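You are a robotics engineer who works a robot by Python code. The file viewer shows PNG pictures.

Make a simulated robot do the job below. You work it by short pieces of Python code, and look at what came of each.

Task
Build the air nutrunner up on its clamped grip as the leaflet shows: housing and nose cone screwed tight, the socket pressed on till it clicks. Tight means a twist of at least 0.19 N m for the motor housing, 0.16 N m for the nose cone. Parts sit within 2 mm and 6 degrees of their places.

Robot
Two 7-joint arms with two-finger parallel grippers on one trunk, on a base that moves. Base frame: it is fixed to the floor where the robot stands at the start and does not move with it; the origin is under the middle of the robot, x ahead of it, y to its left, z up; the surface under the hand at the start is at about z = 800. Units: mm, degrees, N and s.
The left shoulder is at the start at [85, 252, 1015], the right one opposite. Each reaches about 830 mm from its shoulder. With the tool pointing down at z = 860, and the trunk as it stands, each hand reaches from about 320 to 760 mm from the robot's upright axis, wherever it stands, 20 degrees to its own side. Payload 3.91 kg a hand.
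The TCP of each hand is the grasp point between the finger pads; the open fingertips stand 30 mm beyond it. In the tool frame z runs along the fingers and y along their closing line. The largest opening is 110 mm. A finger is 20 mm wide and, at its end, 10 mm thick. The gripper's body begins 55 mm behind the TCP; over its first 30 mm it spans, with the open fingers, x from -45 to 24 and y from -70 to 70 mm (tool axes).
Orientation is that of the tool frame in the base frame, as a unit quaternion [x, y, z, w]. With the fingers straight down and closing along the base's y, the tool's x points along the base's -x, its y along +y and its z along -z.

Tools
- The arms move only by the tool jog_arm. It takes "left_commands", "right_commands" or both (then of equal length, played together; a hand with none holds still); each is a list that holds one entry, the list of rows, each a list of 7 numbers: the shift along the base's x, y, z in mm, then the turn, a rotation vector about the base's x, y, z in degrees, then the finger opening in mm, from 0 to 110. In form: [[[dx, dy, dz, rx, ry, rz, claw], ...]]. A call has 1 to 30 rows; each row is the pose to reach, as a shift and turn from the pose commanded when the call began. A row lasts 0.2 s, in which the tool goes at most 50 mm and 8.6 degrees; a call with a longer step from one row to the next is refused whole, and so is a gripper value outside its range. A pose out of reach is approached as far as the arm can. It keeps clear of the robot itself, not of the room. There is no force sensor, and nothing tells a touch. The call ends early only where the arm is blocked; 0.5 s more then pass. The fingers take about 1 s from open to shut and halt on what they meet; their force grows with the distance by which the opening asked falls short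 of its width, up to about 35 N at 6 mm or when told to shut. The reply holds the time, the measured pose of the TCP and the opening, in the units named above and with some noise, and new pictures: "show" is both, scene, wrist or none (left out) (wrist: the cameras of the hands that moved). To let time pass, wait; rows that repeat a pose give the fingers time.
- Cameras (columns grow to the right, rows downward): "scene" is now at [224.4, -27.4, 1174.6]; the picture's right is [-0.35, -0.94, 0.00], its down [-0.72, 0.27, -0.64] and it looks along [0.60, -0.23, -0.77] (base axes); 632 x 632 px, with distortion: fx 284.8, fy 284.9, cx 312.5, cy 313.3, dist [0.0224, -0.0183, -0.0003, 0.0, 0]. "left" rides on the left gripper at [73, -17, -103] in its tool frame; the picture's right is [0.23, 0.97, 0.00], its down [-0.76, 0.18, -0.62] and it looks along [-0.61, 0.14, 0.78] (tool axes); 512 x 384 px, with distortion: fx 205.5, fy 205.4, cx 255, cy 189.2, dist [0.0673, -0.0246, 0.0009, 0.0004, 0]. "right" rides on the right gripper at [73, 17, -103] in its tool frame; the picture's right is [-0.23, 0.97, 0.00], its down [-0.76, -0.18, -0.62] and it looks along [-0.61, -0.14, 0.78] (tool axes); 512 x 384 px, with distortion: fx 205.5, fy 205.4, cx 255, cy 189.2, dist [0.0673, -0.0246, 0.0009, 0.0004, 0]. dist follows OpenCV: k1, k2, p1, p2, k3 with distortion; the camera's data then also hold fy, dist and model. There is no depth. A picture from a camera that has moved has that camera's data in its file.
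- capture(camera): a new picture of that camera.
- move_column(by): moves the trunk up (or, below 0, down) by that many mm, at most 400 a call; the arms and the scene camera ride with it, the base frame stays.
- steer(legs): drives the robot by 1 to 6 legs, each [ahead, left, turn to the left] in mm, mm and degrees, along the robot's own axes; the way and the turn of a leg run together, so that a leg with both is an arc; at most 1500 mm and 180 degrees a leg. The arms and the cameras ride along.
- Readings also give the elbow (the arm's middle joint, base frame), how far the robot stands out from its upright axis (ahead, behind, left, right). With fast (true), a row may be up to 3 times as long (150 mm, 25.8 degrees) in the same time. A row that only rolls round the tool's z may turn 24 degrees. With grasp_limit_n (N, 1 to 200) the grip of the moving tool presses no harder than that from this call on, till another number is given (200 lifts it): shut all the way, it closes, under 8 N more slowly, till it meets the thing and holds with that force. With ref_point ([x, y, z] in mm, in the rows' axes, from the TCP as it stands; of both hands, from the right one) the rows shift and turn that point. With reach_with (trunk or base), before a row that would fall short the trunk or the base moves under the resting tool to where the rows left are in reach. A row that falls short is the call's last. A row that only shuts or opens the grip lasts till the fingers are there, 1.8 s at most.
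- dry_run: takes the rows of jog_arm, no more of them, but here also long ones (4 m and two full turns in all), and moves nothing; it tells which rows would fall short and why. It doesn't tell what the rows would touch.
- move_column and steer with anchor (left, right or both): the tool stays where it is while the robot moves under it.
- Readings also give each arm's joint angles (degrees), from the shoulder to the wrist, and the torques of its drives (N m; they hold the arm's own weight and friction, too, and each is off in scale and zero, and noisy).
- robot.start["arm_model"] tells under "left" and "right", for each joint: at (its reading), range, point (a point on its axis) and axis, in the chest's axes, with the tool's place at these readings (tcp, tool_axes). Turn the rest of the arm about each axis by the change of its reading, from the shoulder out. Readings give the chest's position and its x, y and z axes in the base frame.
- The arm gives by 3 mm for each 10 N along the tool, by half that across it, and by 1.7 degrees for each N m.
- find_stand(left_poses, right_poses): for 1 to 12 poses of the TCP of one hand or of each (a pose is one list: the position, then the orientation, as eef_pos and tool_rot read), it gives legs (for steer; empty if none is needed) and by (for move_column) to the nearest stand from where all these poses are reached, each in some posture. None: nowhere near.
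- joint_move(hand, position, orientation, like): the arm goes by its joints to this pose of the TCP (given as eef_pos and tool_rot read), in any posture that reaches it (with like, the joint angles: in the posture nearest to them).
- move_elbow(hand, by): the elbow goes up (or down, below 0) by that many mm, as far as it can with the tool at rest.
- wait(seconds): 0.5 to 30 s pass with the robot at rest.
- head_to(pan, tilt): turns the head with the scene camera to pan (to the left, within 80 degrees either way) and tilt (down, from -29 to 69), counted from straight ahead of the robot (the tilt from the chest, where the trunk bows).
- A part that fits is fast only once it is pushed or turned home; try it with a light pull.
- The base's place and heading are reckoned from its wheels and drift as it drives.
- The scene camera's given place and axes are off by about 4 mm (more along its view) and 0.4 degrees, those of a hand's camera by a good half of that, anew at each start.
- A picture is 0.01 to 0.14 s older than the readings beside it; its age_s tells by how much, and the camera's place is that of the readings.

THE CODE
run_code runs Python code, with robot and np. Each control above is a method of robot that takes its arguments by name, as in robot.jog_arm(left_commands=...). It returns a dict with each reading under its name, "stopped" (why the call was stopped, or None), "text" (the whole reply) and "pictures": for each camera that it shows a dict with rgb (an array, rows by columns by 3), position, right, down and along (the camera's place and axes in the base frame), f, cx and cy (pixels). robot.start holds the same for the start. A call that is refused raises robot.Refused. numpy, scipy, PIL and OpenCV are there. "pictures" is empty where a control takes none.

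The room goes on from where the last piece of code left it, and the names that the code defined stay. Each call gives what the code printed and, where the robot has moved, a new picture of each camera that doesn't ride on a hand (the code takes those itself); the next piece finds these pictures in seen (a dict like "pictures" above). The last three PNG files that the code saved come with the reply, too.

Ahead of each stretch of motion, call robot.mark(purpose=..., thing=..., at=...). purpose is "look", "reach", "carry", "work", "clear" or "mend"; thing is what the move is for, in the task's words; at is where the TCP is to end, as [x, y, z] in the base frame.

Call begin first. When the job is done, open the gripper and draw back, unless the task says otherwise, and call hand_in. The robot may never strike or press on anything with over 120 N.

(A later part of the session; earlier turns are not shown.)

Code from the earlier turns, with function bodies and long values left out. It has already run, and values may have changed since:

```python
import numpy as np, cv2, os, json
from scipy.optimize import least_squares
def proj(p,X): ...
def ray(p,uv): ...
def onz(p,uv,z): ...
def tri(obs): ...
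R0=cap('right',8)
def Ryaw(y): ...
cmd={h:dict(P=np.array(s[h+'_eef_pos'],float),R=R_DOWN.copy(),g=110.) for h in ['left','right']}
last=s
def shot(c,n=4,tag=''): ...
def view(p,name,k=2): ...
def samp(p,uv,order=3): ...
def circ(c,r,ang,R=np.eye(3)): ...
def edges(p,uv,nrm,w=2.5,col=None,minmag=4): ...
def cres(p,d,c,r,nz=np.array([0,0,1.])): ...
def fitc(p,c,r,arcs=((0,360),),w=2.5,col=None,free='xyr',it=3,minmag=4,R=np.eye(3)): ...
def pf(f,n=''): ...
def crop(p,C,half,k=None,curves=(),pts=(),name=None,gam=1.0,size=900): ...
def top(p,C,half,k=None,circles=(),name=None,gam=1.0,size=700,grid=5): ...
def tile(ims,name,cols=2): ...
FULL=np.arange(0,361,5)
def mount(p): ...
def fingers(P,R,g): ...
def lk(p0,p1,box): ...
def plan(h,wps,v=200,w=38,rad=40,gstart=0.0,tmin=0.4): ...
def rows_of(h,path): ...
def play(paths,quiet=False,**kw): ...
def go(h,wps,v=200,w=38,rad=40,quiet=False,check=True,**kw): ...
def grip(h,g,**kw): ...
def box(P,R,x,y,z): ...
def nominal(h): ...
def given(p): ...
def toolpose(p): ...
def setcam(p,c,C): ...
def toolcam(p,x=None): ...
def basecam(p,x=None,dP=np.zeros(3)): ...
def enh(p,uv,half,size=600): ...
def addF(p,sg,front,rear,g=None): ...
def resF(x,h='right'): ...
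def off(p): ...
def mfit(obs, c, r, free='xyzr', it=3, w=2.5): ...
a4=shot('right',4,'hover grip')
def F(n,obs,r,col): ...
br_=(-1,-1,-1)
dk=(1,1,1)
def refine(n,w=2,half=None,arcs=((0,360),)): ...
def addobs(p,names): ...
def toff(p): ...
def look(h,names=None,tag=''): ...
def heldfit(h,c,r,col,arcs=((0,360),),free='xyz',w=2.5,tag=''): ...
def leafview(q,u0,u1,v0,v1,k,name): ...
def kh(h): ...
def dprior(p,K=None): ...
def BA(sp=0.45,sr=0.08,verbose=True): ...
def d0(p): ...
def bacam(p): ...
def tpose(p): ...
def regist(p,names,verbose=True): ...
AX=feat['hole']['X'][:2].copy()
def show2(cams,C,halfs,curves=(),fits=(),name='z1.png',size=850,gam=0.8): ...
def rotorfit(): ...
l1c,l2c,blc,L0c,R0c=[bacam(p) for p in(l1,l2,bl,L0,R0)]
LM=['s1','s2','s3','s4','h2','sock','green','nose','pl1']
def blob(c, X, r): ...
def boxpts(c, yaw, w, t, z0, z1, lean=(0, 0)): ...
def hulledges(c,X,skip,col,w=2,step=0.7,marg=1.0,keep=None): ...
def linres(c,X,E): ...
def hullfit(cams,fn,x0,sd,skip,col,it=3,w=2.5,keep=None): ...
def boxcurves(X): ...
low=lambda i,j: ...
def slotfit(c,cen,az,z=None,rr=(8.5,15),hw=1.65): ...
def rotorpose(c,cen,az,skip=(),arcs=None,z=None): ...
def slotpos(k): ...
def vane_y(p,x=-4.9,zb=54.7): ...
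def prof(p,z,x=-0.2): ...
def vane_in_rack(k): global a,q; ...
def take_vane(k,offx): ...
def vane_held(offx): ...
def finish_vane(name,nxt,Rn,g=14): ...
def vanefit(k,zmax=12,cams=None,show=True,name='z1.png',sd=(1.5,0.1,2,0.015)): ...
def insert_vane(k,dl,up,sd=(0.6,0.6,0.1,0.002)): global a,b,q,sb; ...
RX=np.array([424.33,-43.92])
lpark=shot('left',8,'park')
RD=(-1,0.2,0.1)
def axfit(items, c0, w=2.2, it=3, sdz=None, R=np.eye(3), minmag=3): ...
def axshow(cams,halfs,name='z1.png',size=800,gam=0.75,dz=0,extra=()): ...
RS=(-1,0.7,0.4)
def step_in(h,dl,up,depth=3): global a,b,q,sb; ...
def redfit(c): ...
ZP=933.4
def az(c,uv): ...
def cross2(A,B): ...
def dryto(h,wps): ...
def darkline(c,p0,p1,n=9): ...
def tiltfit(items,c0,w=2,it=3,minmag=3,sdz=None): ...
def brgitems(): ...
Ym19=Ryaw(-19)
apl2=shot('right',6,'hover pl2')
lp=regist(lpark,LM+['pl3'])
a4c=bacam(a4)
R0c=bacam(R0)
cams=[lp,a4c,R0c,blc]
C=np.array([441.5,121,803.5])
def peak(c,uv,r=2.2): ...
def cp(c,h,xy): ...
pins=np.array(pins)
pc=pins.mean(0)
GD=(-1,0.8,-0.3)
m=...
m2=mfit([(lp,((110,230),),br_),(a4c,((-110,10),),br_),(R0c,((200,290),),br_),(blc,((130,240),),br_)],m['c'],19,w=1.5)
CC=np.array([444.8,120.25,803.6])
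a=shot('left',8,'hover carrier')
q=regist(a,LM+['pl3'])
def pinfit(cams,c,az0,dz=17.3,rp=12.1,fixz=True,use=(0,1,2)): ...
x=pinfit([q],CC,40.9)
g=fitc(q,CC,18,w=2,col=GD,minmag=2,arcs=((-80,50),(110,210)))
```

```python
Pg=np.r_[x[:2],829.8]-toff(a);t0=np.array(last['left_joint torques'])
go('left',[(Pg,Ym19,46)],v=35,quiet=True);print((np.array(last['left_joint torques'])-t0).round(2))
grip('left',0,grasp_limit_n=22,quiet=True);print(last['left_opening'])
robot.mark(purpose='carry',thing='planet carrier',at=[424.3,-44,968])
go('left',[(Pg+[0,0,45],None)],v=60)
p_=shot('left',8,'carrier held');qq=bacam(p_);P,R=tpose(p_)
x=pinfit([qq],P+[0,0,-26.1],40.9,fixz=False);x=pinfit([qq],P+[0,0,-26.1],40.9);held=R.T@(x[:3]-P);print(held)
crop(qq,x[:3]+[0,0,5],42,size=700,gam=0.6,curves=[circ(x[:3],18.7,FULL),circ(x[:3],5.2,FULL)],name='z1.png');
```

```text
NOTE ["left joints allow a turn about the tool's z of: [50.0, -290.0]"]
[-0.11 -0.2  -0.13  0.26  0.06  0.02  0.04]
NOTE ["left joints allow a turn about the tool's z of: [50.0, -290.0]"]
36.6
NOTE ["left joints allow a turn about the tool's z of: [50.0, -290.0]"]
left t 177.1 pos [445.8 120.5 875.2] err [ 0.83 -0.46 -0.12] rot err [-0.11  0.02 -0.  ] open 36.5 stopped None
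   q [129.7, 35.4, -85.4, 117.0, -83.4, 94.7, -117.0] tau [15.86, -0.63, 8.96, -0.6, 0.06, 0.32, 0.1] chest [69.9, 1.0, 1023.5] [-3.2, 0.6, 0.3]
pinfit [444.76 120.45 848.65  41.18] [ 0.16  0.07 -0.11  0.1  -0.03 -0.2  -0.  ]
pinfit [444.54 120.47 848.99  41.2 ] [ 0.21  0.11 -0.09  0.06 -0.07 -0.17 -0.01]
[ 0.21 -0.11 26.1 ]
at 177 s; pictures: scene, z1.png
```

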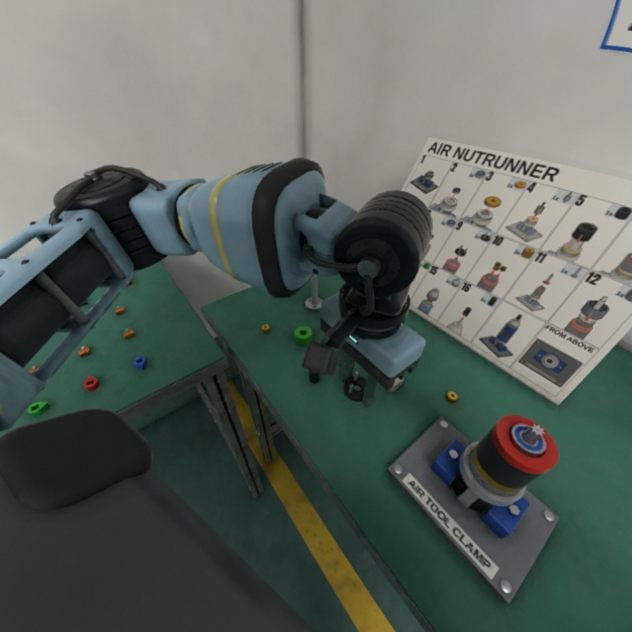

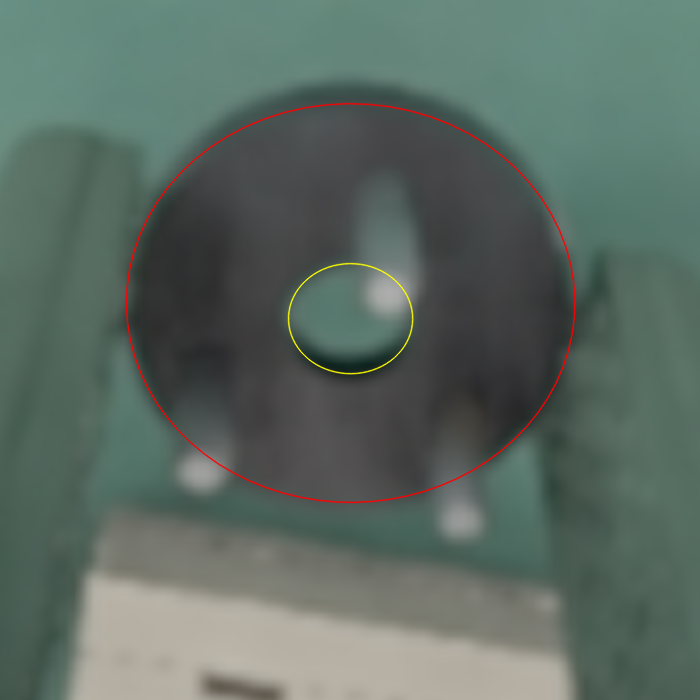

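```python
held=np.array([0.1,-0.1,26.25])
Ph=np.r_[RX,959.8]-Ym19@held+[0.5,0.4,0.6]
P0=cmd['left']['P'].copy()
go('left',[(P0+[-5,-40,95],None),(Ph+[3,22,24],None),(Ph+[0,0,16],None),(Ph,None)],v=130,rad=30)
a,q,b,sb=look('left');P,R=tpose(a);c0=P+R@held;print(c0,toff(a))
x=pinfit([q],c0,41.2);x2=pinfit([q,sb],c0,41.2,fixz=False);
pf(fitc(q,np.r_[RX,ZP],24,arcs=((100,230),),col=RD,w=2,free='xy'),'red in hand')
pf(fitc(sb,np.r_[RX,ZP],24,arcs=((70,280),),col=RD,w=2,free='xy'),'red in scene')
tile([crop(c_,c0-[0,0,5],h,size=800,gam=0.7,curves=[circ(x[:3],19,FULL),circ(x[:3],5.2,FULL)]) for c_,h in((q,50),(sb,45))],'z1.png')
```

```text
NOTE ["left joints allow a turn about the tool's z of: [60.0, -290.0]"]
left t 180.2 pos [425.8 -43.5 987.2] err [ 0.84 -0.04  0.55] rot err [-0.13 -0.09 -0.  ] open 36.5 stopped None
   q [142.2, 6.1, -79.9, 94.2, -72.0, 100.1, -107.8] tau [15.79, 0.84, 8.49, -1.8, -0.03, 0.16, 0.03] chest [70.0, -0.8, 1022.3] [-3.2, 0.6, 0.3]
regist left [ 0.54  0.5  -1.13 -0.03 -0.   -0.02] {'s1': 0.19, 's2': 0.06, 's3': 0.13, 's4': 0.27, 'h2': 0.41, 'sock': 0.04, 'green': 0.05}
regist scene [ 0.03 -0.44 -0.02 -0.06  0.02 -0.05] {'s1': 0.14, 's2': 0.11, 's3': 0.13, 's4': 0.01, 'h2': 0.11, 'sock': 0.01, 'green': 0.04, 'pl1': 0.07}
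[425.71 -43.68 959.75] [ 0.85 -0.12 -0.65]
pinfit [425.56 -43.83 959.75  41.21] [ 0.34  0.55 -0.16 -0.05 -0.07 -0.22 -0.02]
pinfit [425.9  -43.88 959.19  41.27] [ 0.27  0.45 -0.23 -0.01 -0.   -0.26  0.05 -0.09  0.16 -0.05 -0.3   0.21 -0.01]
red in hand c [422.07 -44.64 933.4 ] r 24.00 rms 0.41 med 0.27 n 33
red in scene c [424.27 -44.42 933.4 ] r 24.00 rms 0.40 med 0.11 n 36
at 180 s; pictures: scene, z1.png
```

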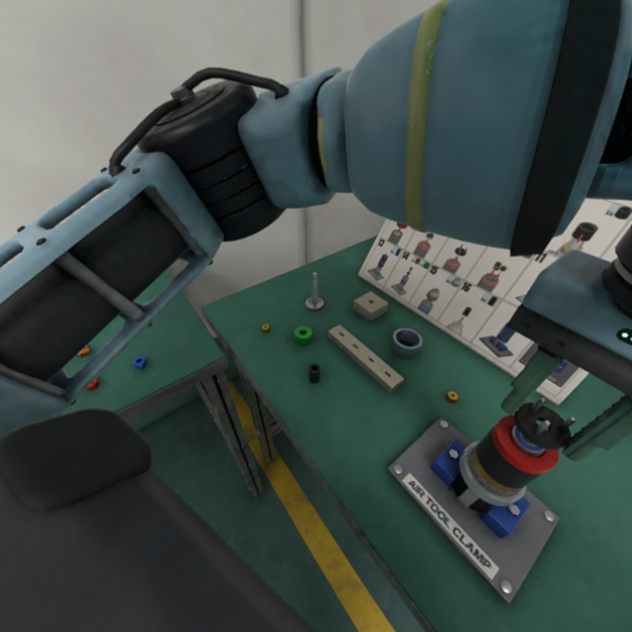

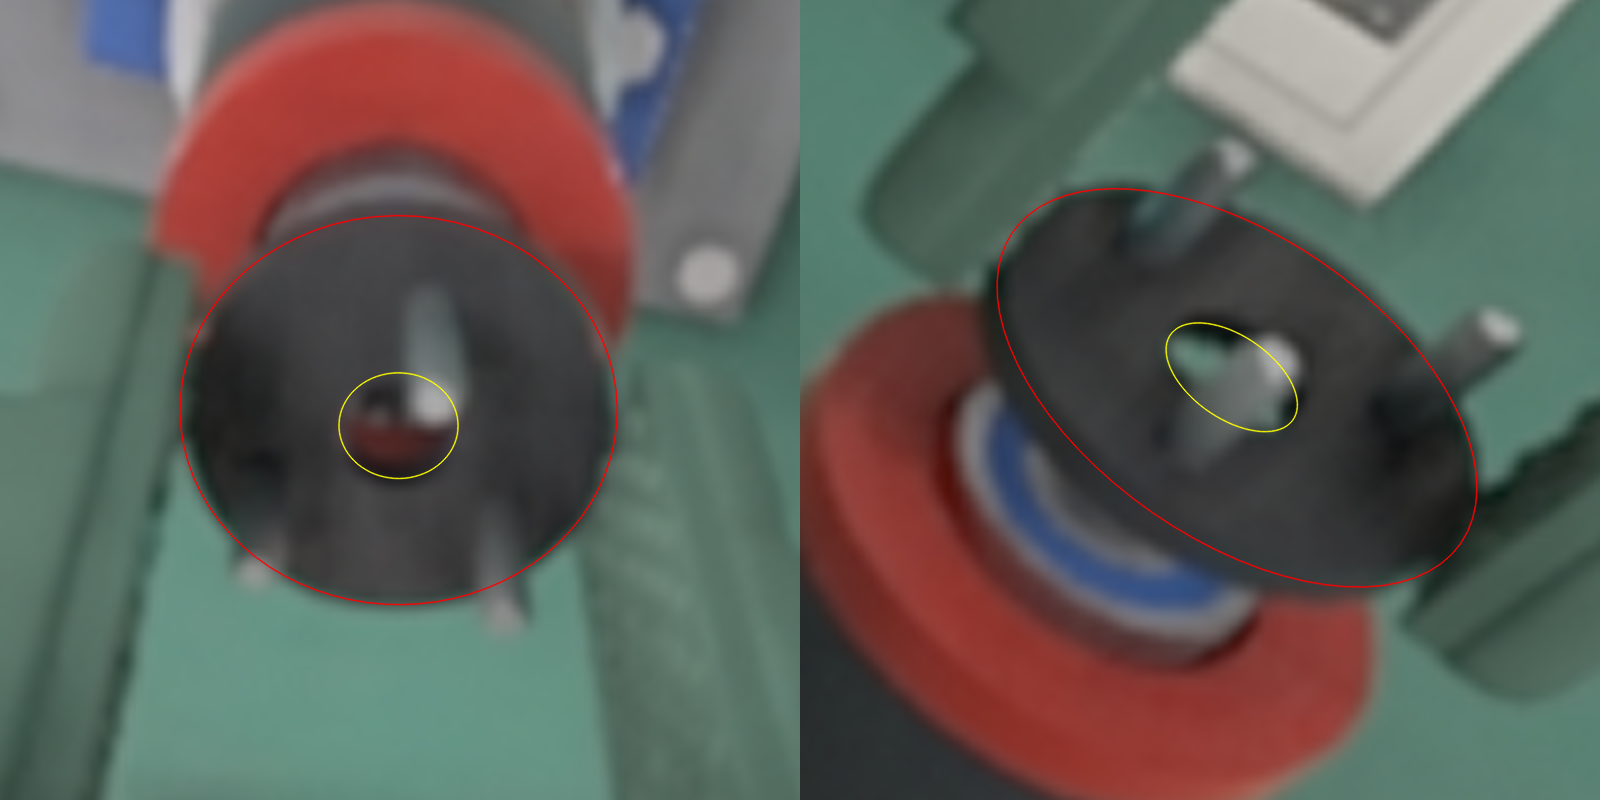

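```python
def caritems(): return [(q,0,18.8,((-60,25),),dk),(q,-4,18.8,((105,140),(190,220)),dk),(sb,0,18.8,((-55,25),),dk),(sb,-4,18.8,((110,235),),dk)]
c=axfit(caritems(),x[:3],sdz=0.15)
cc=(c+x[:3]+c0)/3;dl=RX-cc[:2];print(cc,dl)
dz=step_in('left',[dl[0],np.clip(dl[1],-0.3,0.3)-0.2],cc[2]-4.1-952.6)
P,R=tpose(a);c0=P+R@held;print(c0);x=pinfit([q,sb],c0,41.2)
c=axfit(caritems(),c0,sdz=0.15);axshow([q,sb],[45,40],dz=0)
```

```text
axfit [426.18 -44.08 959.75] ['0.12/21', '-0.11/15', '0.57/17', '0.71/32']
[425.82 -43.86 959.75] [-1.49 -0.06]
NOTE ["left joints allow a turn about the tool's z of: [60.0, -290.0]"]
regist left [ 0.54  0.06 -0.56 -0.04 -0.02  0.03] {'s1': 0.03, 's2': 0.13, 's3': 0.07, 's4': 0.13, 'h2': 0.19, 'sock': 0.22, 'green': 0.19}
regist scene [ 0.05 -0.49 -0.03 -0.06  0.01 -0.05] {'s1': 0.14, 's2': 0.17, 's3': 0.16, 's4': 0.02, 'h2': 0.14, 'sock': 0.06, 'green': 0.08, 'pl1': 0.11}
went down 6.27 of 6.05 dtau [-0.43  0.42  0.27  0.38  0.12 -0.1   0.08] [ 0.12 -0.46 -0.87]
[423.51 -44.29 953.48]
pinfit [423.4  -44.34 953.47  41.33] [ 0.4   0.46 -0.14 -0.14 -0.05 -0.2  -0.14 -0.1   0.16 -0.2   0.08  0.19 -0.05]
axfit [424.18 -44.76 953.47] ['-0.09/21', '-0.45/12', '0.44/16', '0.64/25']
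at 182 s; pictures: scene, z1.png
```

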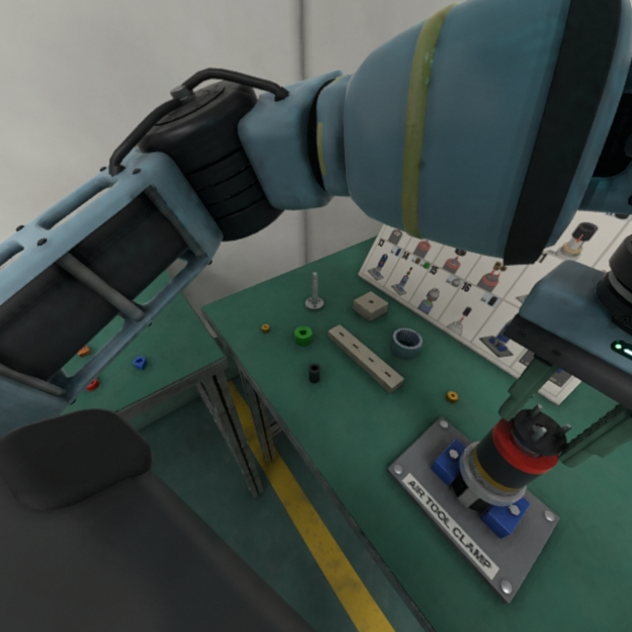

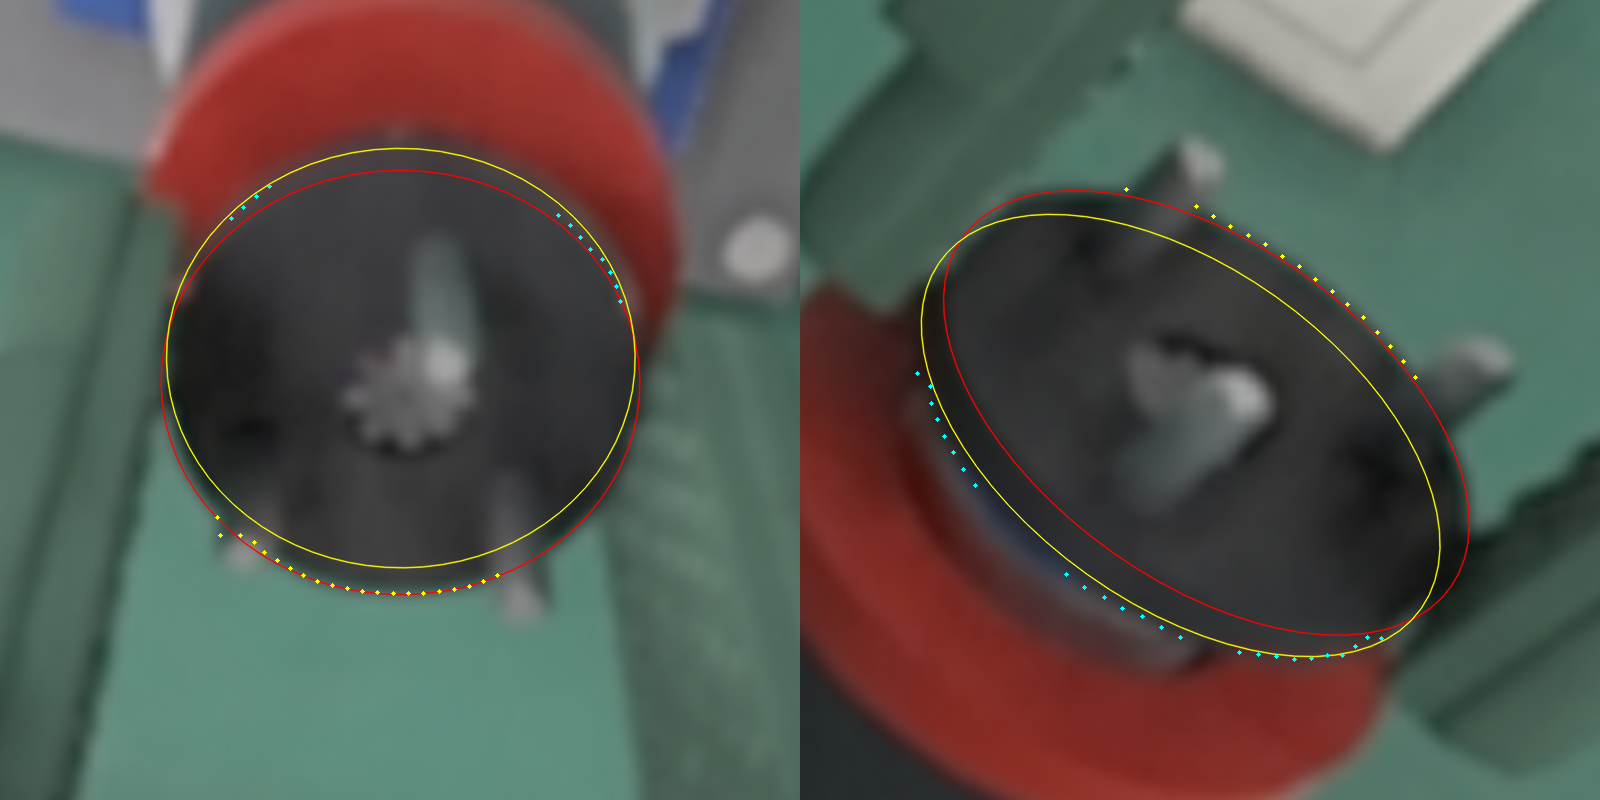

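```python
h='left'
robot.mark(purpose='carry',thing='planet carrier',at=[423.9,-43.5,968.6])
z0=tpose(a)[0][2] if a.get('cmd') is not None else None
P0=cmd[h]['P'].copy();t0=np.array(last[h+'_joint torques'])
print(tpose(a)[0],P0)
go(h,[(P0+[0.35,0.15,-2],None),(P0+[0.35,0.15,-11.9],None)],v=12,rad=1,quiet=True)
a,q,b,sb=look(h)
print('dz',z0-tpose(a)[0][2],'dtau',(np.array(last[h+'_joint torques'])-t0).round(2),toff(a))
tile([crop(q,np.r_[AX,942],45,size=600),crop(sb,np.r_[AX,942],40,size=600)],'v.png',2)
```

```text
[423.59 -44.18 979.73] [423.47 -43.72 980.6 ]
NOTE ["left joints allow a turn about the tool's z of: [60.0, -290.0]"]
regist left [ 0.49  0.52 -1.02  0.03 -0.03  0.01] {'s1': 0.06, 's2': 0.04, 's3': 0.12, 's4': 0.13, 'h2': 0.37, 'sock': 0.21, 'green': 0.16}
regist scene [ 0.01 -0.51  0.04 -0.06  0.01 -0.05] {'s1': 0.13, 's2': 0.1, 's3': 0.19, 's4': 0.02, 'h2': 0.13, 'sock': 0.03, 'green': 0.07, 'pl1': 0.05}
dz 11.501607718917853 dtau [ 0.77 -0.4  -0.54  0.03 -0.06  0.24  0.  ] [ 0.01 -0.56 -0.47]
at 184 s; pictures: scene, v.png
```

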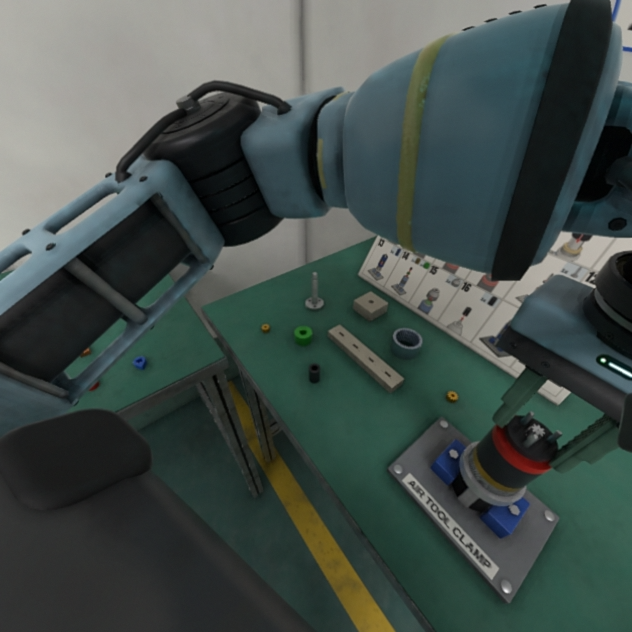

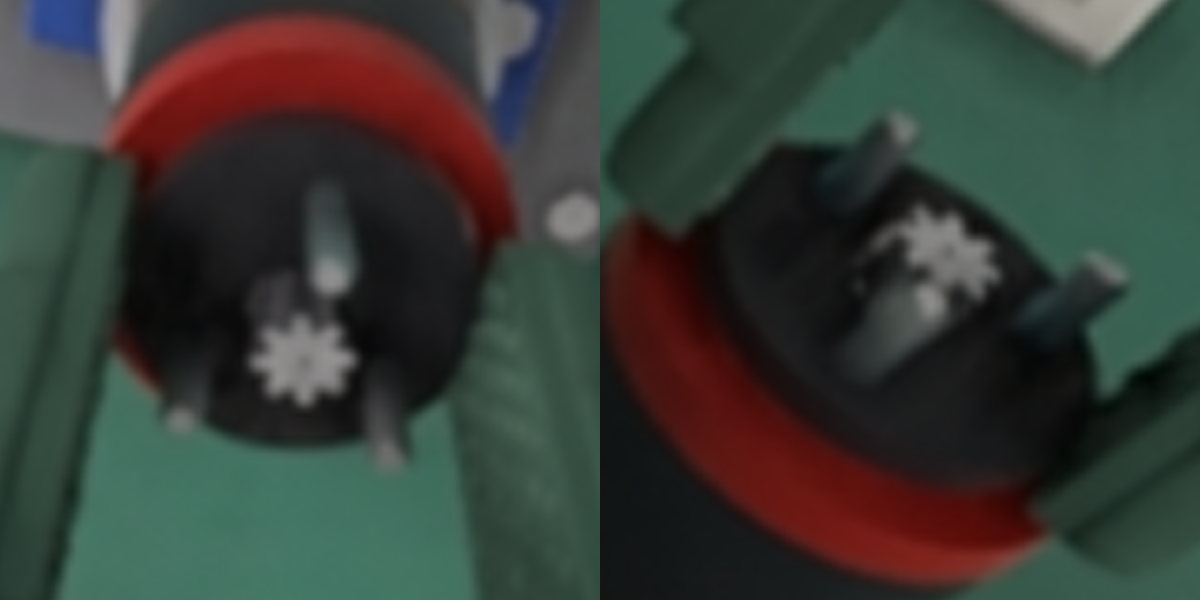

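```python
P0=cmd[h]['P'].copy();t0=np.array(last[h+'_joint torques']);z0=tpose(a)[0][2]
go(h,[(P0+[0,0,-0.8],None)],v=5,quiet=True)
a=shot(h,3);print('dz',z0-tpose(a)[0][2],(np.array(last[h+'_joint torques'])-t0).round(2))
robot.mark(purpose='clear',thing='planet carrier',at=[423.8,-43.6,1010])
grip(h,48,quiet=True)
Y101=Ryaw(101.3);Y41=Ryaw(41.3)
e101=np.array([np.cos(np.radians(101.3)),np.sin(np.radians(101.3)),0])
PL3=np.array([491.2,329.9,809.3])
tgt=PL3-3.5*e101;tgt[2]=858
robot.mark(purpose='reach',thing='planet gear',at=tgt.tolist())
P0=cmd[h]['P'].copy()
go(h,[(P0+[0,0,50],None,48),(np.r_[445,110,1005],Ryaw(35),30),(np.r_[tgt[:2]+[-6,-25],905],Ryaw(95),30),(tgt,Y101,30)],v=220,rad=35)
a,q,b,sb=look(h);apl3=a;qpl3=q
tile([crop(q,PL3,30,size=600,curves=[circ(PL3,7.3,FULL)]),crop(sb,np.r_[AX,945],40,size=600)],'v.png',2)
```

```text
NOTE ["left joints allow a turn about the tool's z of: [60.0, -290.0]"]
dz -0.7548565843862889 [-0.25  0.    0.33 -0.11 -0.02 -0.11 -0.01]
NOTE ["left joints allow a turn about the tool's z of: [60.0, -290.0]"]
NOTE ["left joints allow a turn about the tool's z of: [140.0, -200.0]"]
left t 189.3 pos [491.5 325.8 858.5] err [-0.39 -0.67  0.5 ] rot err [ 0.09 -0.07 -0.1 ] open 29.5 stopped None
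   q [137.0, 62.5, -98.3, 110.7, -84.2, 90.2, -30.9] tau [13.31, -1.88, 8.84, -0.66, -0.13, 0.19, -0.02] chest [68.5, -0.4, 1024.7] [-3.2, 0.6, 0.3]
regist left [-0.28 -0.52  0.02 -0.03  0.02  0.  ] {'green': 0.02}
regist scene [ 0.1  -0.3  -0.2  -0.09  0.02 -0.03] {'s1': 0.15, 's2': 0.13, 's3': 0.14, 's4': 0.04, 'h2': 0.21, 'sock': 0.04, 'green': 0.02, 'pl1': 0.11}
at 189 s; pictures: scene, v.png
```

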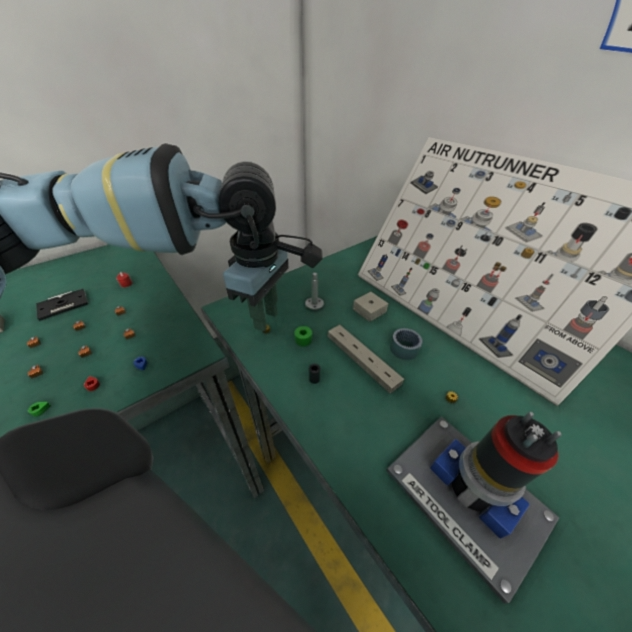

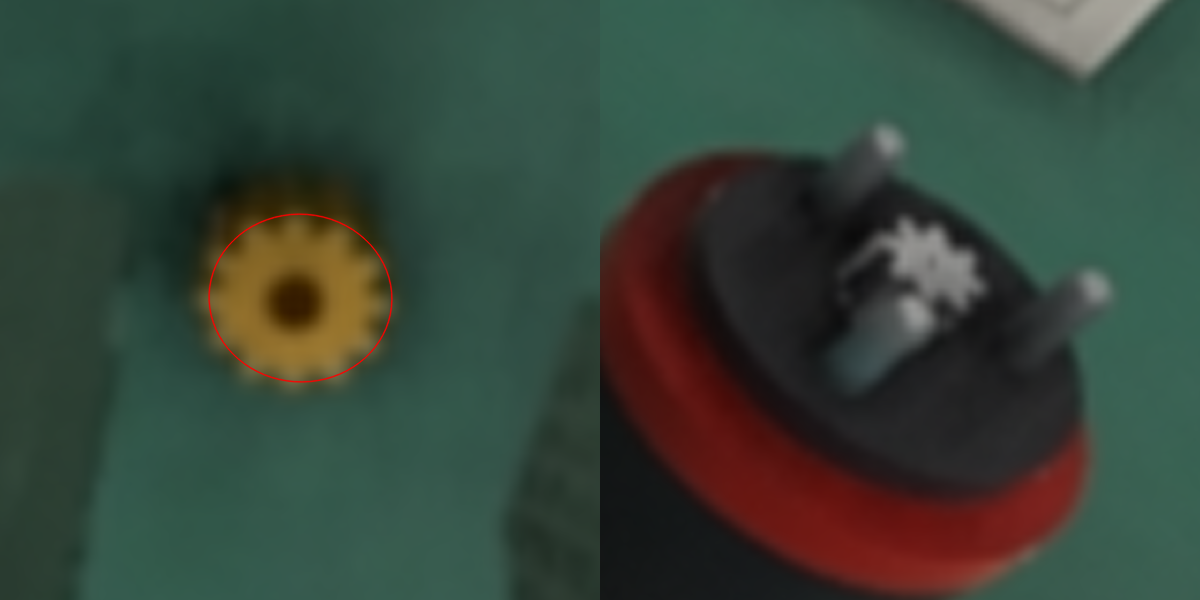

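```python
x=pinfit([sb],np.r_[RX,941.9],41.3,fixz=False)
x=pinfit([sb],np.r_[RX,941.9],41.3,fixz=True)
sb_car=sb
f=fitc(q,PL3,2.4,col=dk,w=2);print(f['c'],f['r'],f['rms'])
qq=bacam(a);f=fitc(qq,PL3,2.4,col=dk,w=2);print(f['c'],f['r'],f['rms'])
q2=bacam(apl2);PL2=np.array([578.5,-356.2,809.3]);f2=fitc(q2,PL2,2.4,col=dk,w=3);print(f2['c'],f2['r'],f2['rms'],toff(apl2))
tile([crop(qq,PL3,14,size=600,curves=[circ(f['c'],7.6,FULL),circ(f['c'],f['r'],FULL)]),crop(q2,PL2,14,size=600,curves=[circ(f2['c'],7.6,FULL),circ(f2['c'],f2['r'],FULL)])],'v.png',2)
```

```text
pinfit [421.85 -43.54 943.18  41.15] [ 0.08 -0.06 -0.03  0.09 -0.05 -0.03  0.01]
pinfit [422.96 -44.07 941.9   41.13] [ 0.14  0.03  0.01  0.04 -0.14 -0.05  0.01]
[491.49 330.28 809.3 ] 2.286558343711382 0.07399869481429686
[491.49 330.28 809.3 ] 2.286558343711382 0.07399869481429686
[ 578.11 -355.82  809.3 ] 2.46818707626178 0.04766523442336345 [-0.17 -0.39 -0.55]
at 189 s; pictures: v.png
```

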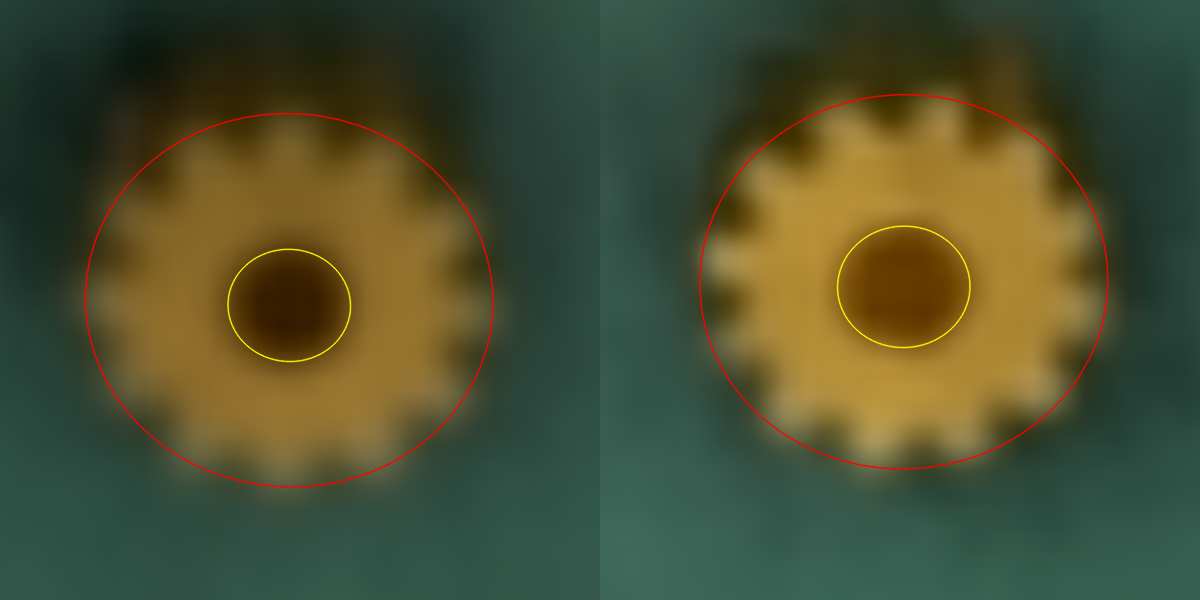

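```python
b=shot('scene',12);sb=regist(b,LM);sb_car=sb
S=blob(sb,np.r_[RX,952.6],6.5);print('sun',S)
x=pinfit([sb],np.r_[RX,941.9],41.3,fixz=True)
def polar(c,C,rs,n=180):
    th=np.linspace(0,2*np.pi,n,endpoint=False)
    return th,np.array([samp(c,proj(c,np.stack([C[0]+r*np.cos(th),C[1]+r*np.sin(th),np.full(n,C[2])],-1))).mean(-1) for r in rs])
def phase(c,C,rs,N):
    th,I=polar(c,C,rs);F=(I*np.exp(1j*N*th)).mean(1)
    return np.abs(F).round(1),(np.degrees(np.angle(F))/N).round(1),I.mean(1).round(0)
rs=np.arange(2.5,7.1,0.5);print(rs);print(*phase(sb,S,rs,8),sep='\n')
rs=np.arange(5,9.6,0.5);print(rs);print(*phase(q2,f2['c'],rs,12),sep='\n');print(*phase(qq,f['c'],rs,12),sep='\n')
pins=lambda x:[x[:3]+[12.1*np.cos(np.radians(x[3]+120*k)),12.1*np.sin(np.radians(x[3]+120*k)),17.3] for k in range(3)]
tile([crop(sb,np.r_[AX,945],32,size=700,gam=0.7,curves=[circ(x[:3],19,FULL),circ(S,4.8,FULL),circ(np.r_[AX,ZP],24,FULL)]+[circ(p_,2,FULL) for p_ in pins(x)]),crop(sb,np.r_[AX,945],32,size=700,gam=0.7)],'v.png',2)
```

```text
regist scene [ 0.09 -0.3  -0.17 -0.09  0.02 -0.03] {'s1': 0.14, 's2': 0.14, 's3': 0.14, 's4': 0.04, 'h2': 0.22, 'sock': 0.02, 'green': 0.04, 'pl1': 0.11}
sun [424.13 -43.81 952.6 ]
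pinfit [422.97 -44.07 941.9   41.16] [ 0.12  0.02  0.01  0.03 -0.12 -0.04  0.  ]
[2.5 3.  3.5 4.  4.5 5.  5.5 6.  6.5 7. ]
[ 0.4  2.1  5.7 10.3 12.7 10.6  5.6  1.8  1.8  2.6]
[ -3.3  -4.   -3.6  -3.1  -3.1  -3.   -3.1  -6.3 -12.9 -12.4]
[134. 129. 118. 101.  83.  65.  52.  44.  41.  40.]
[5.  5.5 6.  6.5 7.  7.5 8.  8.5 9.  9.5]
[ 0.5  2.6  7.3 12.8 14.5 10.5  4.2  0.4  0.6  0.4]
[-12.6 -12.  -12.3 -12.3 -12.1 -11.9 -11.8 -10.1   2.7   5.5]
[122. 119. 110.  97.  83.  68.  56.  51.  52.  55.]
[0.5 1.8 4.  6.3 7.2 5.9 3.4 1.1 0.3 0.6]
[-8.4 -7.6 -7.4 -7.4 -7.5 -7.6 -7.6 -7.3  0.2  2.6]
[97. 94. 88. 80. 71. 61. 53. 49. 48. 48.]
at 189 s; pictures: v.png
```

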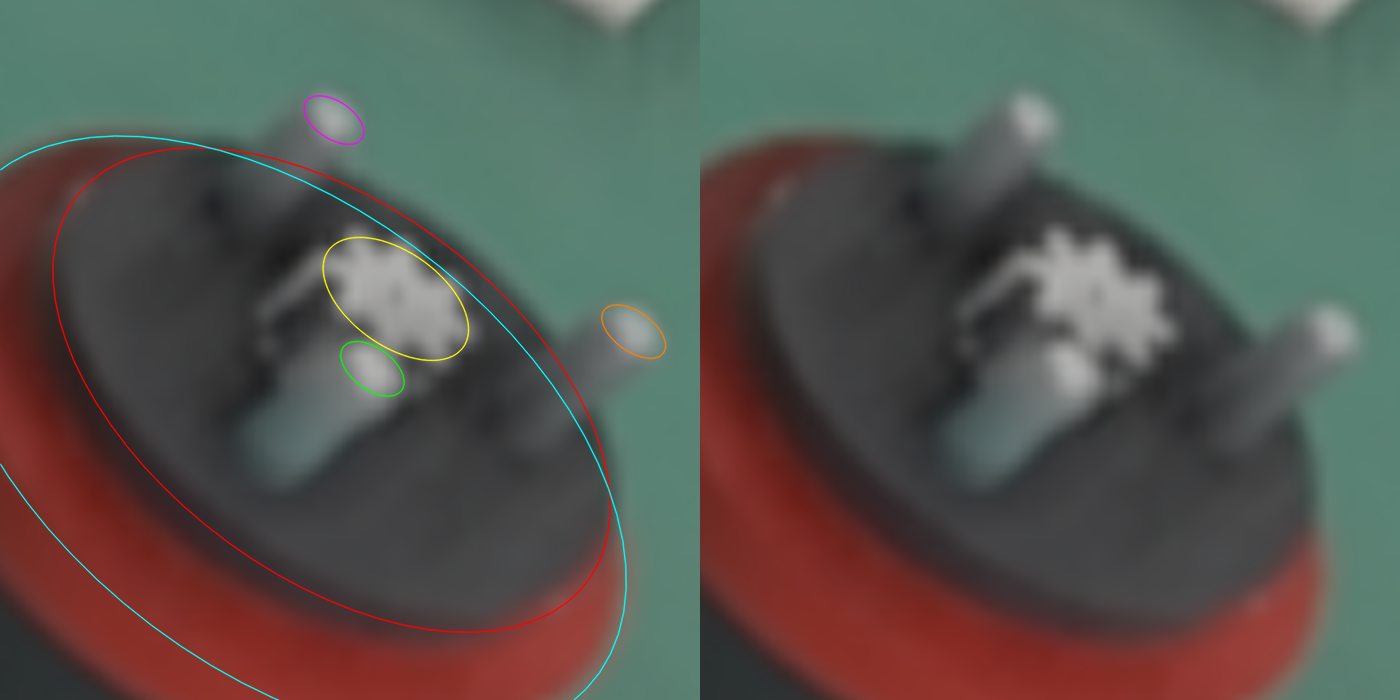

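```python
ev=lambda y:np.array([np.cos(np.radians(y)),np.sin(np.radians(y)),0])
TR=f2['c']-3.5*ev(-27.1);TR[2]=831.6;TR=TR-toff(apl2)
TL=f['c']-3.5*ev(97.5);TL[2]=831.6;TL=TL-toff(apl3)
print(TR,TL)
robot.mark(purpose='reach',thing='planet gears',at=TR.tolist())
pr=plan('right',[(TR+[0,0,14],Ryaw(-27.1),26),(TR,None,26)],v=45,w=25,rad=6)
pl=plan('left',[(TL+[0,0,14],Ryaw(97.5),26),(TL,None,26)],v=45,w=25,rad=6)
play({'left':pl,'right':pr},quiet=True)
play({'left':[(TL,Ryaw(97.5),0)],'right':[(TR,Ryaw(-27.1),0)]},grasp_limit_n=16)
robot.mark(purpose='carry',thing='planet gears',at=(TR+[0,0,40]).tolist())
play({'left':plan('left',[(TL+[0,0,40],None)],v=80),'right':plan('right',[(TR+[0,0,40],None)],v=80)})
hl=shot('left',6);hr=shot('right',6)
H={}
ims=[]
for n,p in (('left',hl),('right',hr)):
    tc=toolcam(p);g=fitc(tc,np.array([-3.5,0,22.3]),2.4,col=dk,w=3);H[n]=g['c'];print(n,g['c'],g['r'],g['rms'],*phase(tc,g['c'],[6.5,7,7.5],12))
    ims.append(crop(tc,g['c'],30,size=600,curves=[circ(g['c'],7.9,FULL),circ(g['c'],g['r'],FULL)]))
tile(ims,'v.png',2)
```

```text
[ 575.17 -353.83  832.15] [492.98 328.23 831.  ]
NOTE ["left joints allow a turn about the tool's z of: [130.0, -200.0]", "right joints allow a turn about the tool's z of: [290.0, -50.0]"]
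NOTE ["left joints allow a turn about the tool's z of: [130.0, -200.0]", "right joints allow a turn about the tool's z of: [290.0, -50.0]"]
left t 192.4 pos [492.1 328.8 831. ] err [-0.88  0.57  0.  ] rot err [ 0.09 -0.08  0.2 ] open 12.5 stopped None
   q [133.8, 62.7, -99.2, 110.5, -86.9, 87.3, -34.9] tau [13.68, -1.83, 9.05, -0.1, 0.02, 0.13, 0.09] chest [68.6, -0.3, 1024.7] [-3.2, 0.6, 0.3]
right t 192.4 pos [ 574.8 -353.7  831.3] err [-0.37  0.13 -0.85] rot err [ 0.22 -0.05  0.03] open 12.5 stopped None
   q [125.6, 54.0, -89.1, 88.5, -89.6, 91.3, -118.5] tau [16.57, 0.97, 7.92, -0.99, 0.03, 0.25, -0.03] chest [68.6, -0.3, 1024.7] [-3.2, 0.6, 0.3]
NOTE ["left joints allow a turn about the tool's z of: [130.0, -210.0]", "right joints allow a turn about the tool's z of: [290.0, -50.0]"]
left t 193.9 pos [492.9 327.4 871.1] err [-0.08 -0.83  0.1 ] rot err [ 0.01 -0.16  0.2 ] open 12.5 stopped None
   q [138.0, 62.3, -97.9, 109.9, -83.2, 91.3, -35.1] tau [13.72, -3.16, 9.54, -0.79, -0.02, 0.21, 0.09] chest [67.8, -1.8, 1026.2] [-3.2, 0.6, 0.3]
right t 193.9 pos [ 575.  -354.3  872. ] err [-0.17 -0.47 -0.15] rot err [ 0.22 -0.05  0.03] open 12.5 stopped None
   q [128.9, 53.7, -87.3, 87.9, -87.8, 95.8, -118.6] tau [16.61, 0.03, 8.01, -1.35, 0.05, 0.2, -0.05] chest [67.8, -1.8, 1026.2] [-3.2, 0.6, 0.3]
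left [-3.57 -0.   22.3 ] 2.3195219796183273 0.06169401554508513 [0.3 0.4 0.3] [-10.1 -10.8 -10.4] [50. 49. 48.]
right [-4.24  0.05 22.3 ] 2.461698552485907 0.07494627760290096 [2.3 2.1 1.5] [ 12.8  13.4 -14.3] [66. 63. 62.]
at 194 s; pictures: scene, v.png
```

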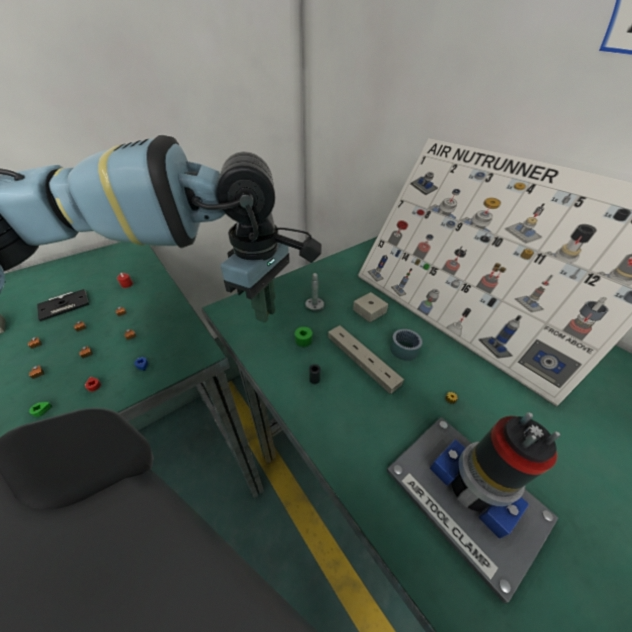

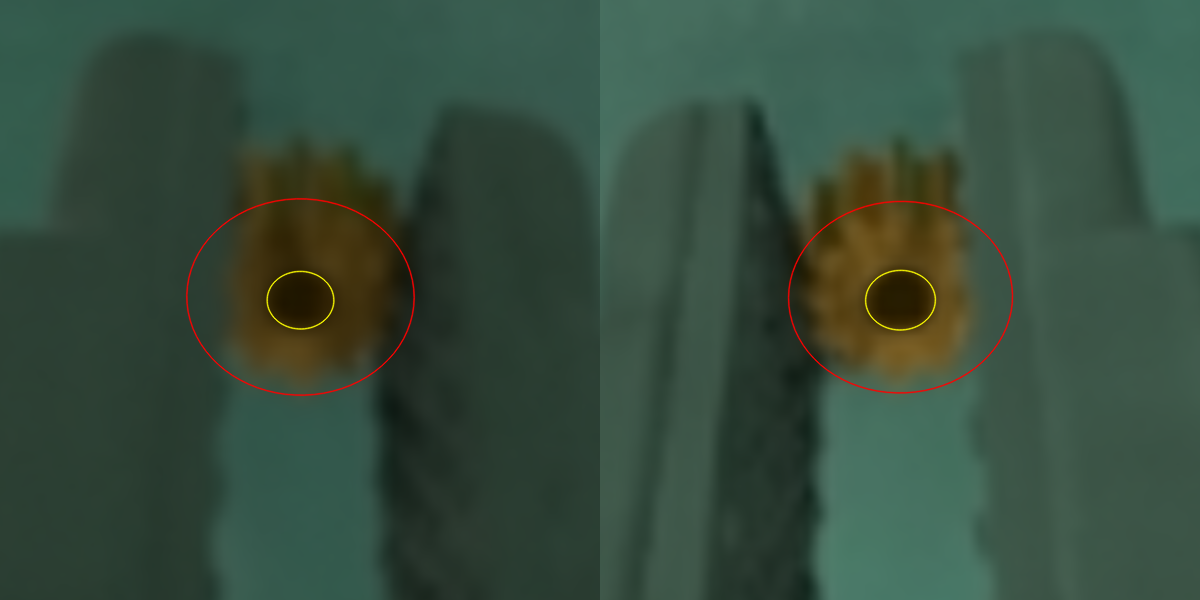

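```python
LM=['s1','s2','s3','s4','h2','sock','green','nose','pl1']
CAR=np.array([423.5,-44.1,941.9,41.2]);PN=pins(CAR);print(PN)
Rr=Ryaw(-29.3);T=PN[1]+[0,0,10+16]-Rr@H['right']-[-0.3,-0.4,-0.4]
robot.mark(purpose='carry',thing='planet gear',at=T.tolist())
P0=cmd['right']['P']
pr=plan('right',[(np.r_[540,-310,960],None),(np.r_[T[:2]+[15,-60],1025],Rr),(T,Rr)],v=170,rad=45)
print(robot.dry_run(right_commands=[rows_of('right',pr)])['text'][:200])
pl=plan('left',[(np.r_[480,300,960],None),(np.r_[440,235,1020],Ryaw(110.7))],v=110,rad=40)
print(robot.dry_run(left_commands=[rows_of('left',pl)])['text'][:200])
play({'left':pl,'right':pr})
h='right';a,q,b,sb=look(h)
Pt,Rt=tpose(a);hc=Pt+Rt@H[h];print('held',hc)
cv=[circ(p_,2,FULL) for p_ in PN]+[circ(hc,7.3,FULL),circ(hc-[0,0,10],7.3,FULL)]
tile([crop(q,PN[1],45,size=700,gam=0.7,curves=cv),crop(sb,PN[1]+[0,0,8],45,size=700,gam=0.7,curves=cv)],'v.png',2)
```

```text
[array([432.6 , -36.13, 959.2 ]), array([412.05, -40.2 , 959.2 ]), array([425.85, -55.97, 959.2 ])]
every row is in reach
every row is in reach
NOTE ["left joints allow a turn about the tool's z of: [170.0, -180.0]", "right joints allow a turn about the tool's z of: [240.0, -110.0]"]
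left t 197.3 pos [ 440.   234.6 1019.8] err [ 0.  -0.4 -0.2] rot err [ 0.22  0.12 -0.18] open 12.4 stopped None
   q [155.3, 50.6, -91.0, 112.1, -63.4, 103.2, -5.1] tau [12.56, -3.75, 7.77, -2.28, -0.04, 0.09, 0.09] chest [68.7, 0.0, 1022.1] [-3.2, 0.6, 0.3]
right t 197.3 pos [ 410.1  -37.7 1007.7] err [ 1.47  0.07 -0.2 ] rot err [-0.11  0.03  0.01] open 12.2 stopped None
   q [149.5, 20.4, -83.7, 106.6, -63.7, 97.1, -61.6] tau [14.65, 2.77, 7.28, -3.61, -0.06, 0.16, -0.01] chest [68.7, 0.0, 1022.1] [-3.2, 0.6, 0.3]
regist right [-0.1  -0.52 -0.64  0.06 -0.    0.01] {'s1': 0.05, 's3': 0.11, 's4': 0.15, 'h2': 0.2, 'nose': 0.26, 'pl1': 0.06}
regist scene [ 0.07 -0.47 -0.05 -0.07  0.01 -0.04] {'s1': 0.12, 's2': 0.1, 's3': 0.18, 's4': 0.03, 'h2': 0.13, 'sock': 0.04, 'pl1': 0.07}
held [412.92 -40.11 984.67]
at 197 s; pictures: scene, v.png
```

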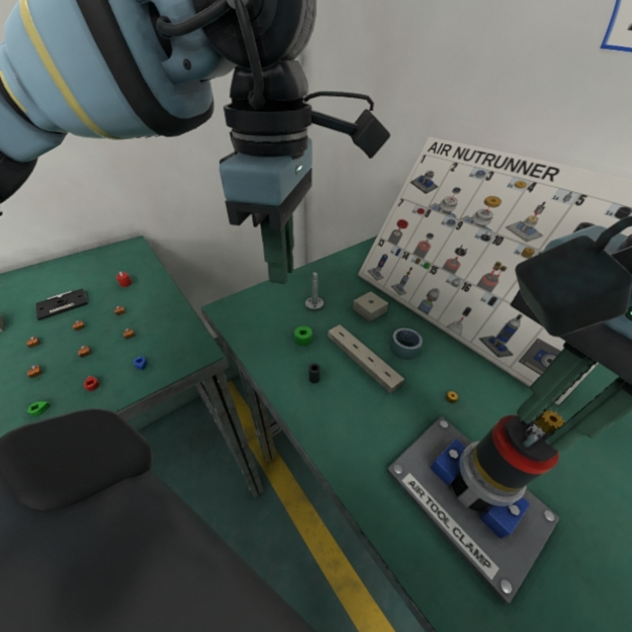

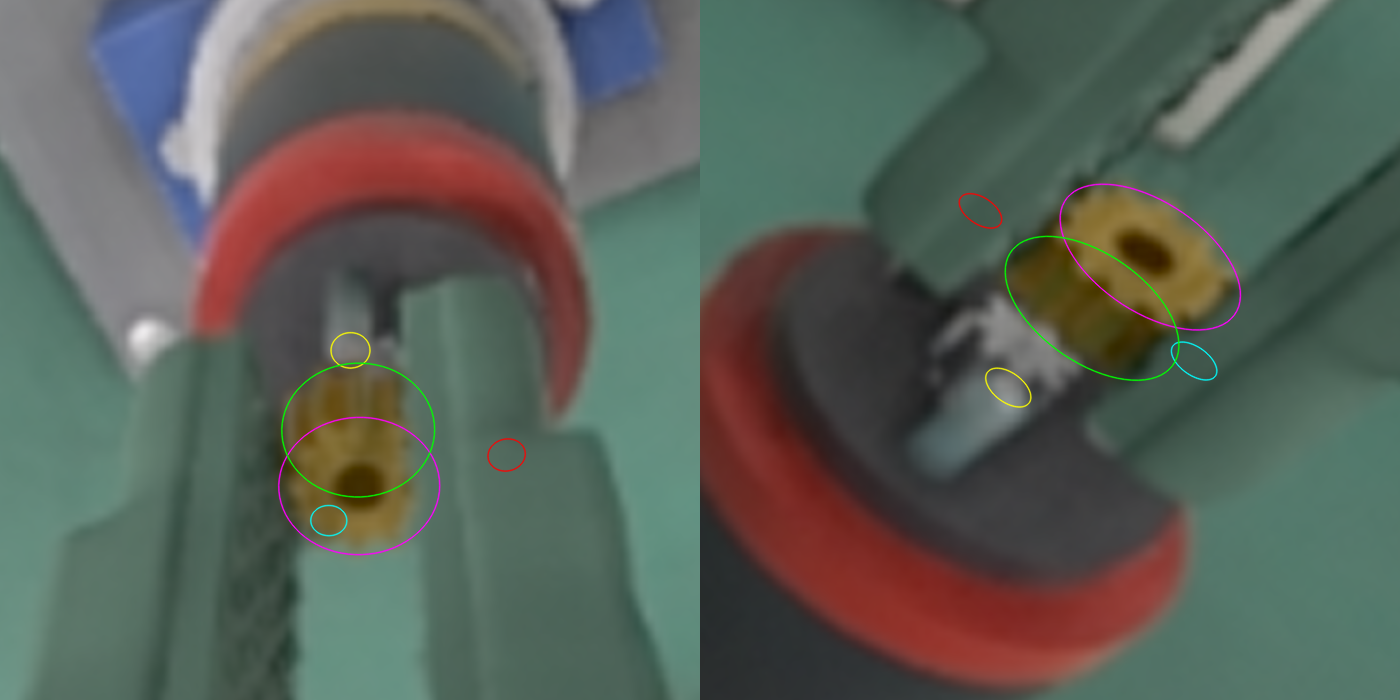

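```python
def borefit(q,sb,hc):
    g1=fitc(q,hc,2.4,col=dk,w=2);g2=fitc(sb,hc,2.4,col=dk,w=2.5)
    print(g1['c'],g1['r'],g2['c'],g2['r'],g2['n'])
    return g1['c'],g2['c']
c1,c2=borefit(q,sb,hc)
def tri2(obs):
    A=np.zeros((3,3));B=np.zeros(3)
    for c,uv in obs:
        d=ray(c,np.array([uv]))[0];d=d/np.linalg.norm(d);M=np.eye(3)-np.outer(d,d);A+=M;B+=M@c['position']
    X=np.linalg.solve(A,B);return X,[np.round(proj(c,X)-uv,2) for c,uv in obs]
print('bore',tri2([(q,proj(q,c1)),(sb,proj(sb,c2))]))
u1=peak(q,proj(q,PN[1]),2.4);u2=peak(sb,proj(sb,PN[1]),2.6)
print('pin',tri2([(q,u1),(sb,u2)]),onz(q,u1,959.2),onz(sb,u2,959.2))
tile([crop(q,PN[1],12,size=700,gam=0.8,pts=[u1]),crop(sb,PN[1],12,size=700,gam=0.8,pts=[u2])],'v.png',2)
```

```text
[412.9  -39.99 984.67] 2.469920740446212 [412.99 -39.76 984.67] 2.408252361869258 90
bore (array([412.75, -39.75, 984.96]), [array([ 0.12, -0.11]), array([0.2 , 0.06])])
pin (array([411.01, -40.71, 958.55]), [array([ 0.2 , -0.17]), array([0.32, 0.13])]) [410.76 -40.7  959.2 ] [410.45 -40.23 959.2 ]
at 197 s; pictures: v.png
```

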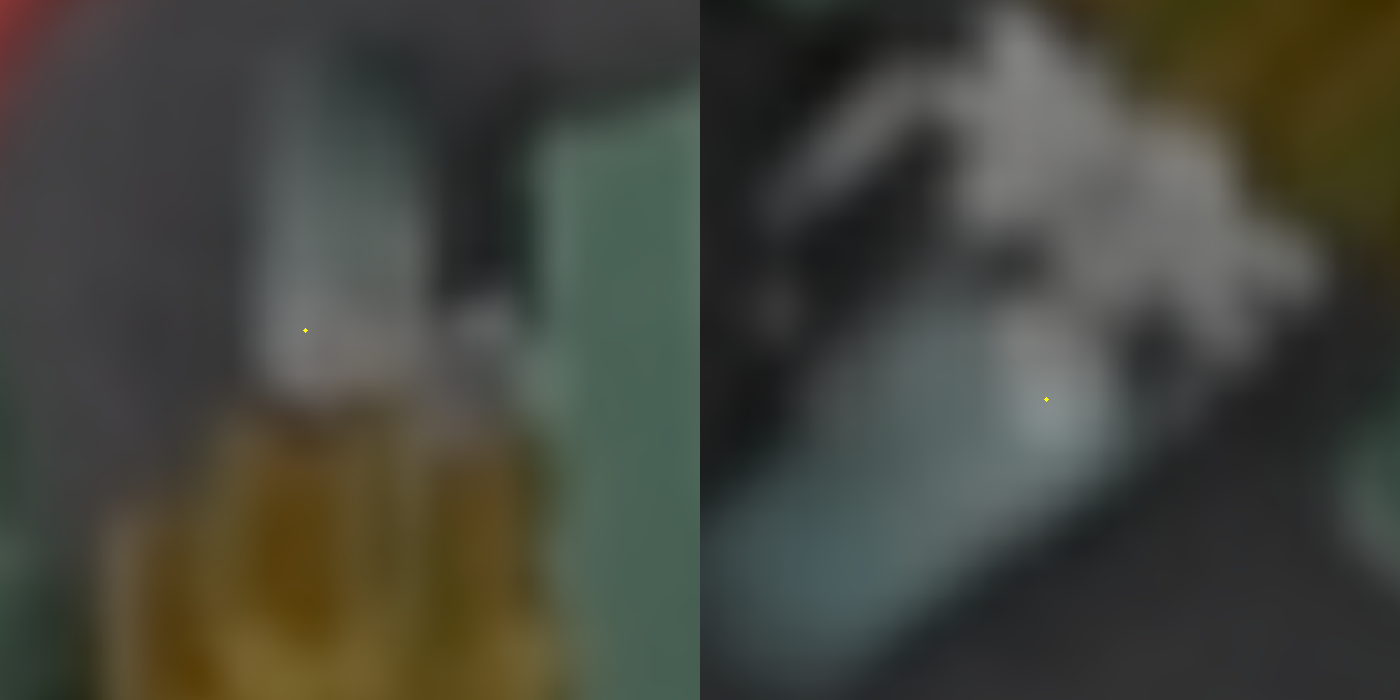

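```python
print(RD,RS,dk,br_)
C0=np.r_[RX,937.7]
for cam,arc in ((q,((105,215),)),(sb,((100,240),)),(sb_car,((100,250),))):
    g=fitc(cam,C0,19.7,arcs=arc,col=-np.array(RD),w=3);print(g['c'],g['r'],g['n'],g['rms'])
    g=fitc(cam,C0,19.7,arcs=arc,col=-np.array(RD),w=3,free='xy');print('  ',g['c'],g['r'],g['n'],g['rms'])
c=axfit([(q,0,19.7,((105,215),),-np.array(RD)),(sb_car,0,19.7,((100,250),),-np.array(RD))],C0,sdz=0.3)
axshow([q,sb_car],[40,32])
```

```text
(-1, 0.2, 0.1) (-1, 0.7, 0.4) (1, 1, 1) (-1, -1, -1)
[423.41 -43.94 937.7 ] 18.52901519268618 28 0.3141615315187913
   [424.66 -44.21 937.7 ] 19.7 25 0.2537025684638668
[423.16 -43.87 937.7 ] 18.573741629288715 35 0.19103571354257914
   [424.43 -44.24 937.7 ] 19.7 35 0.36686420792546076
[423.13 -43.86 937.7 ] 18.55539473806151 38 0.09490747079265065
   [424.48 -44.03 937.7 ] 19.7 38 0.37222468261697383
axfit [424.63 -44.1  937.64] ['-0.05/25', '0.02/38']
at 197 s; pictures: z1.png
```

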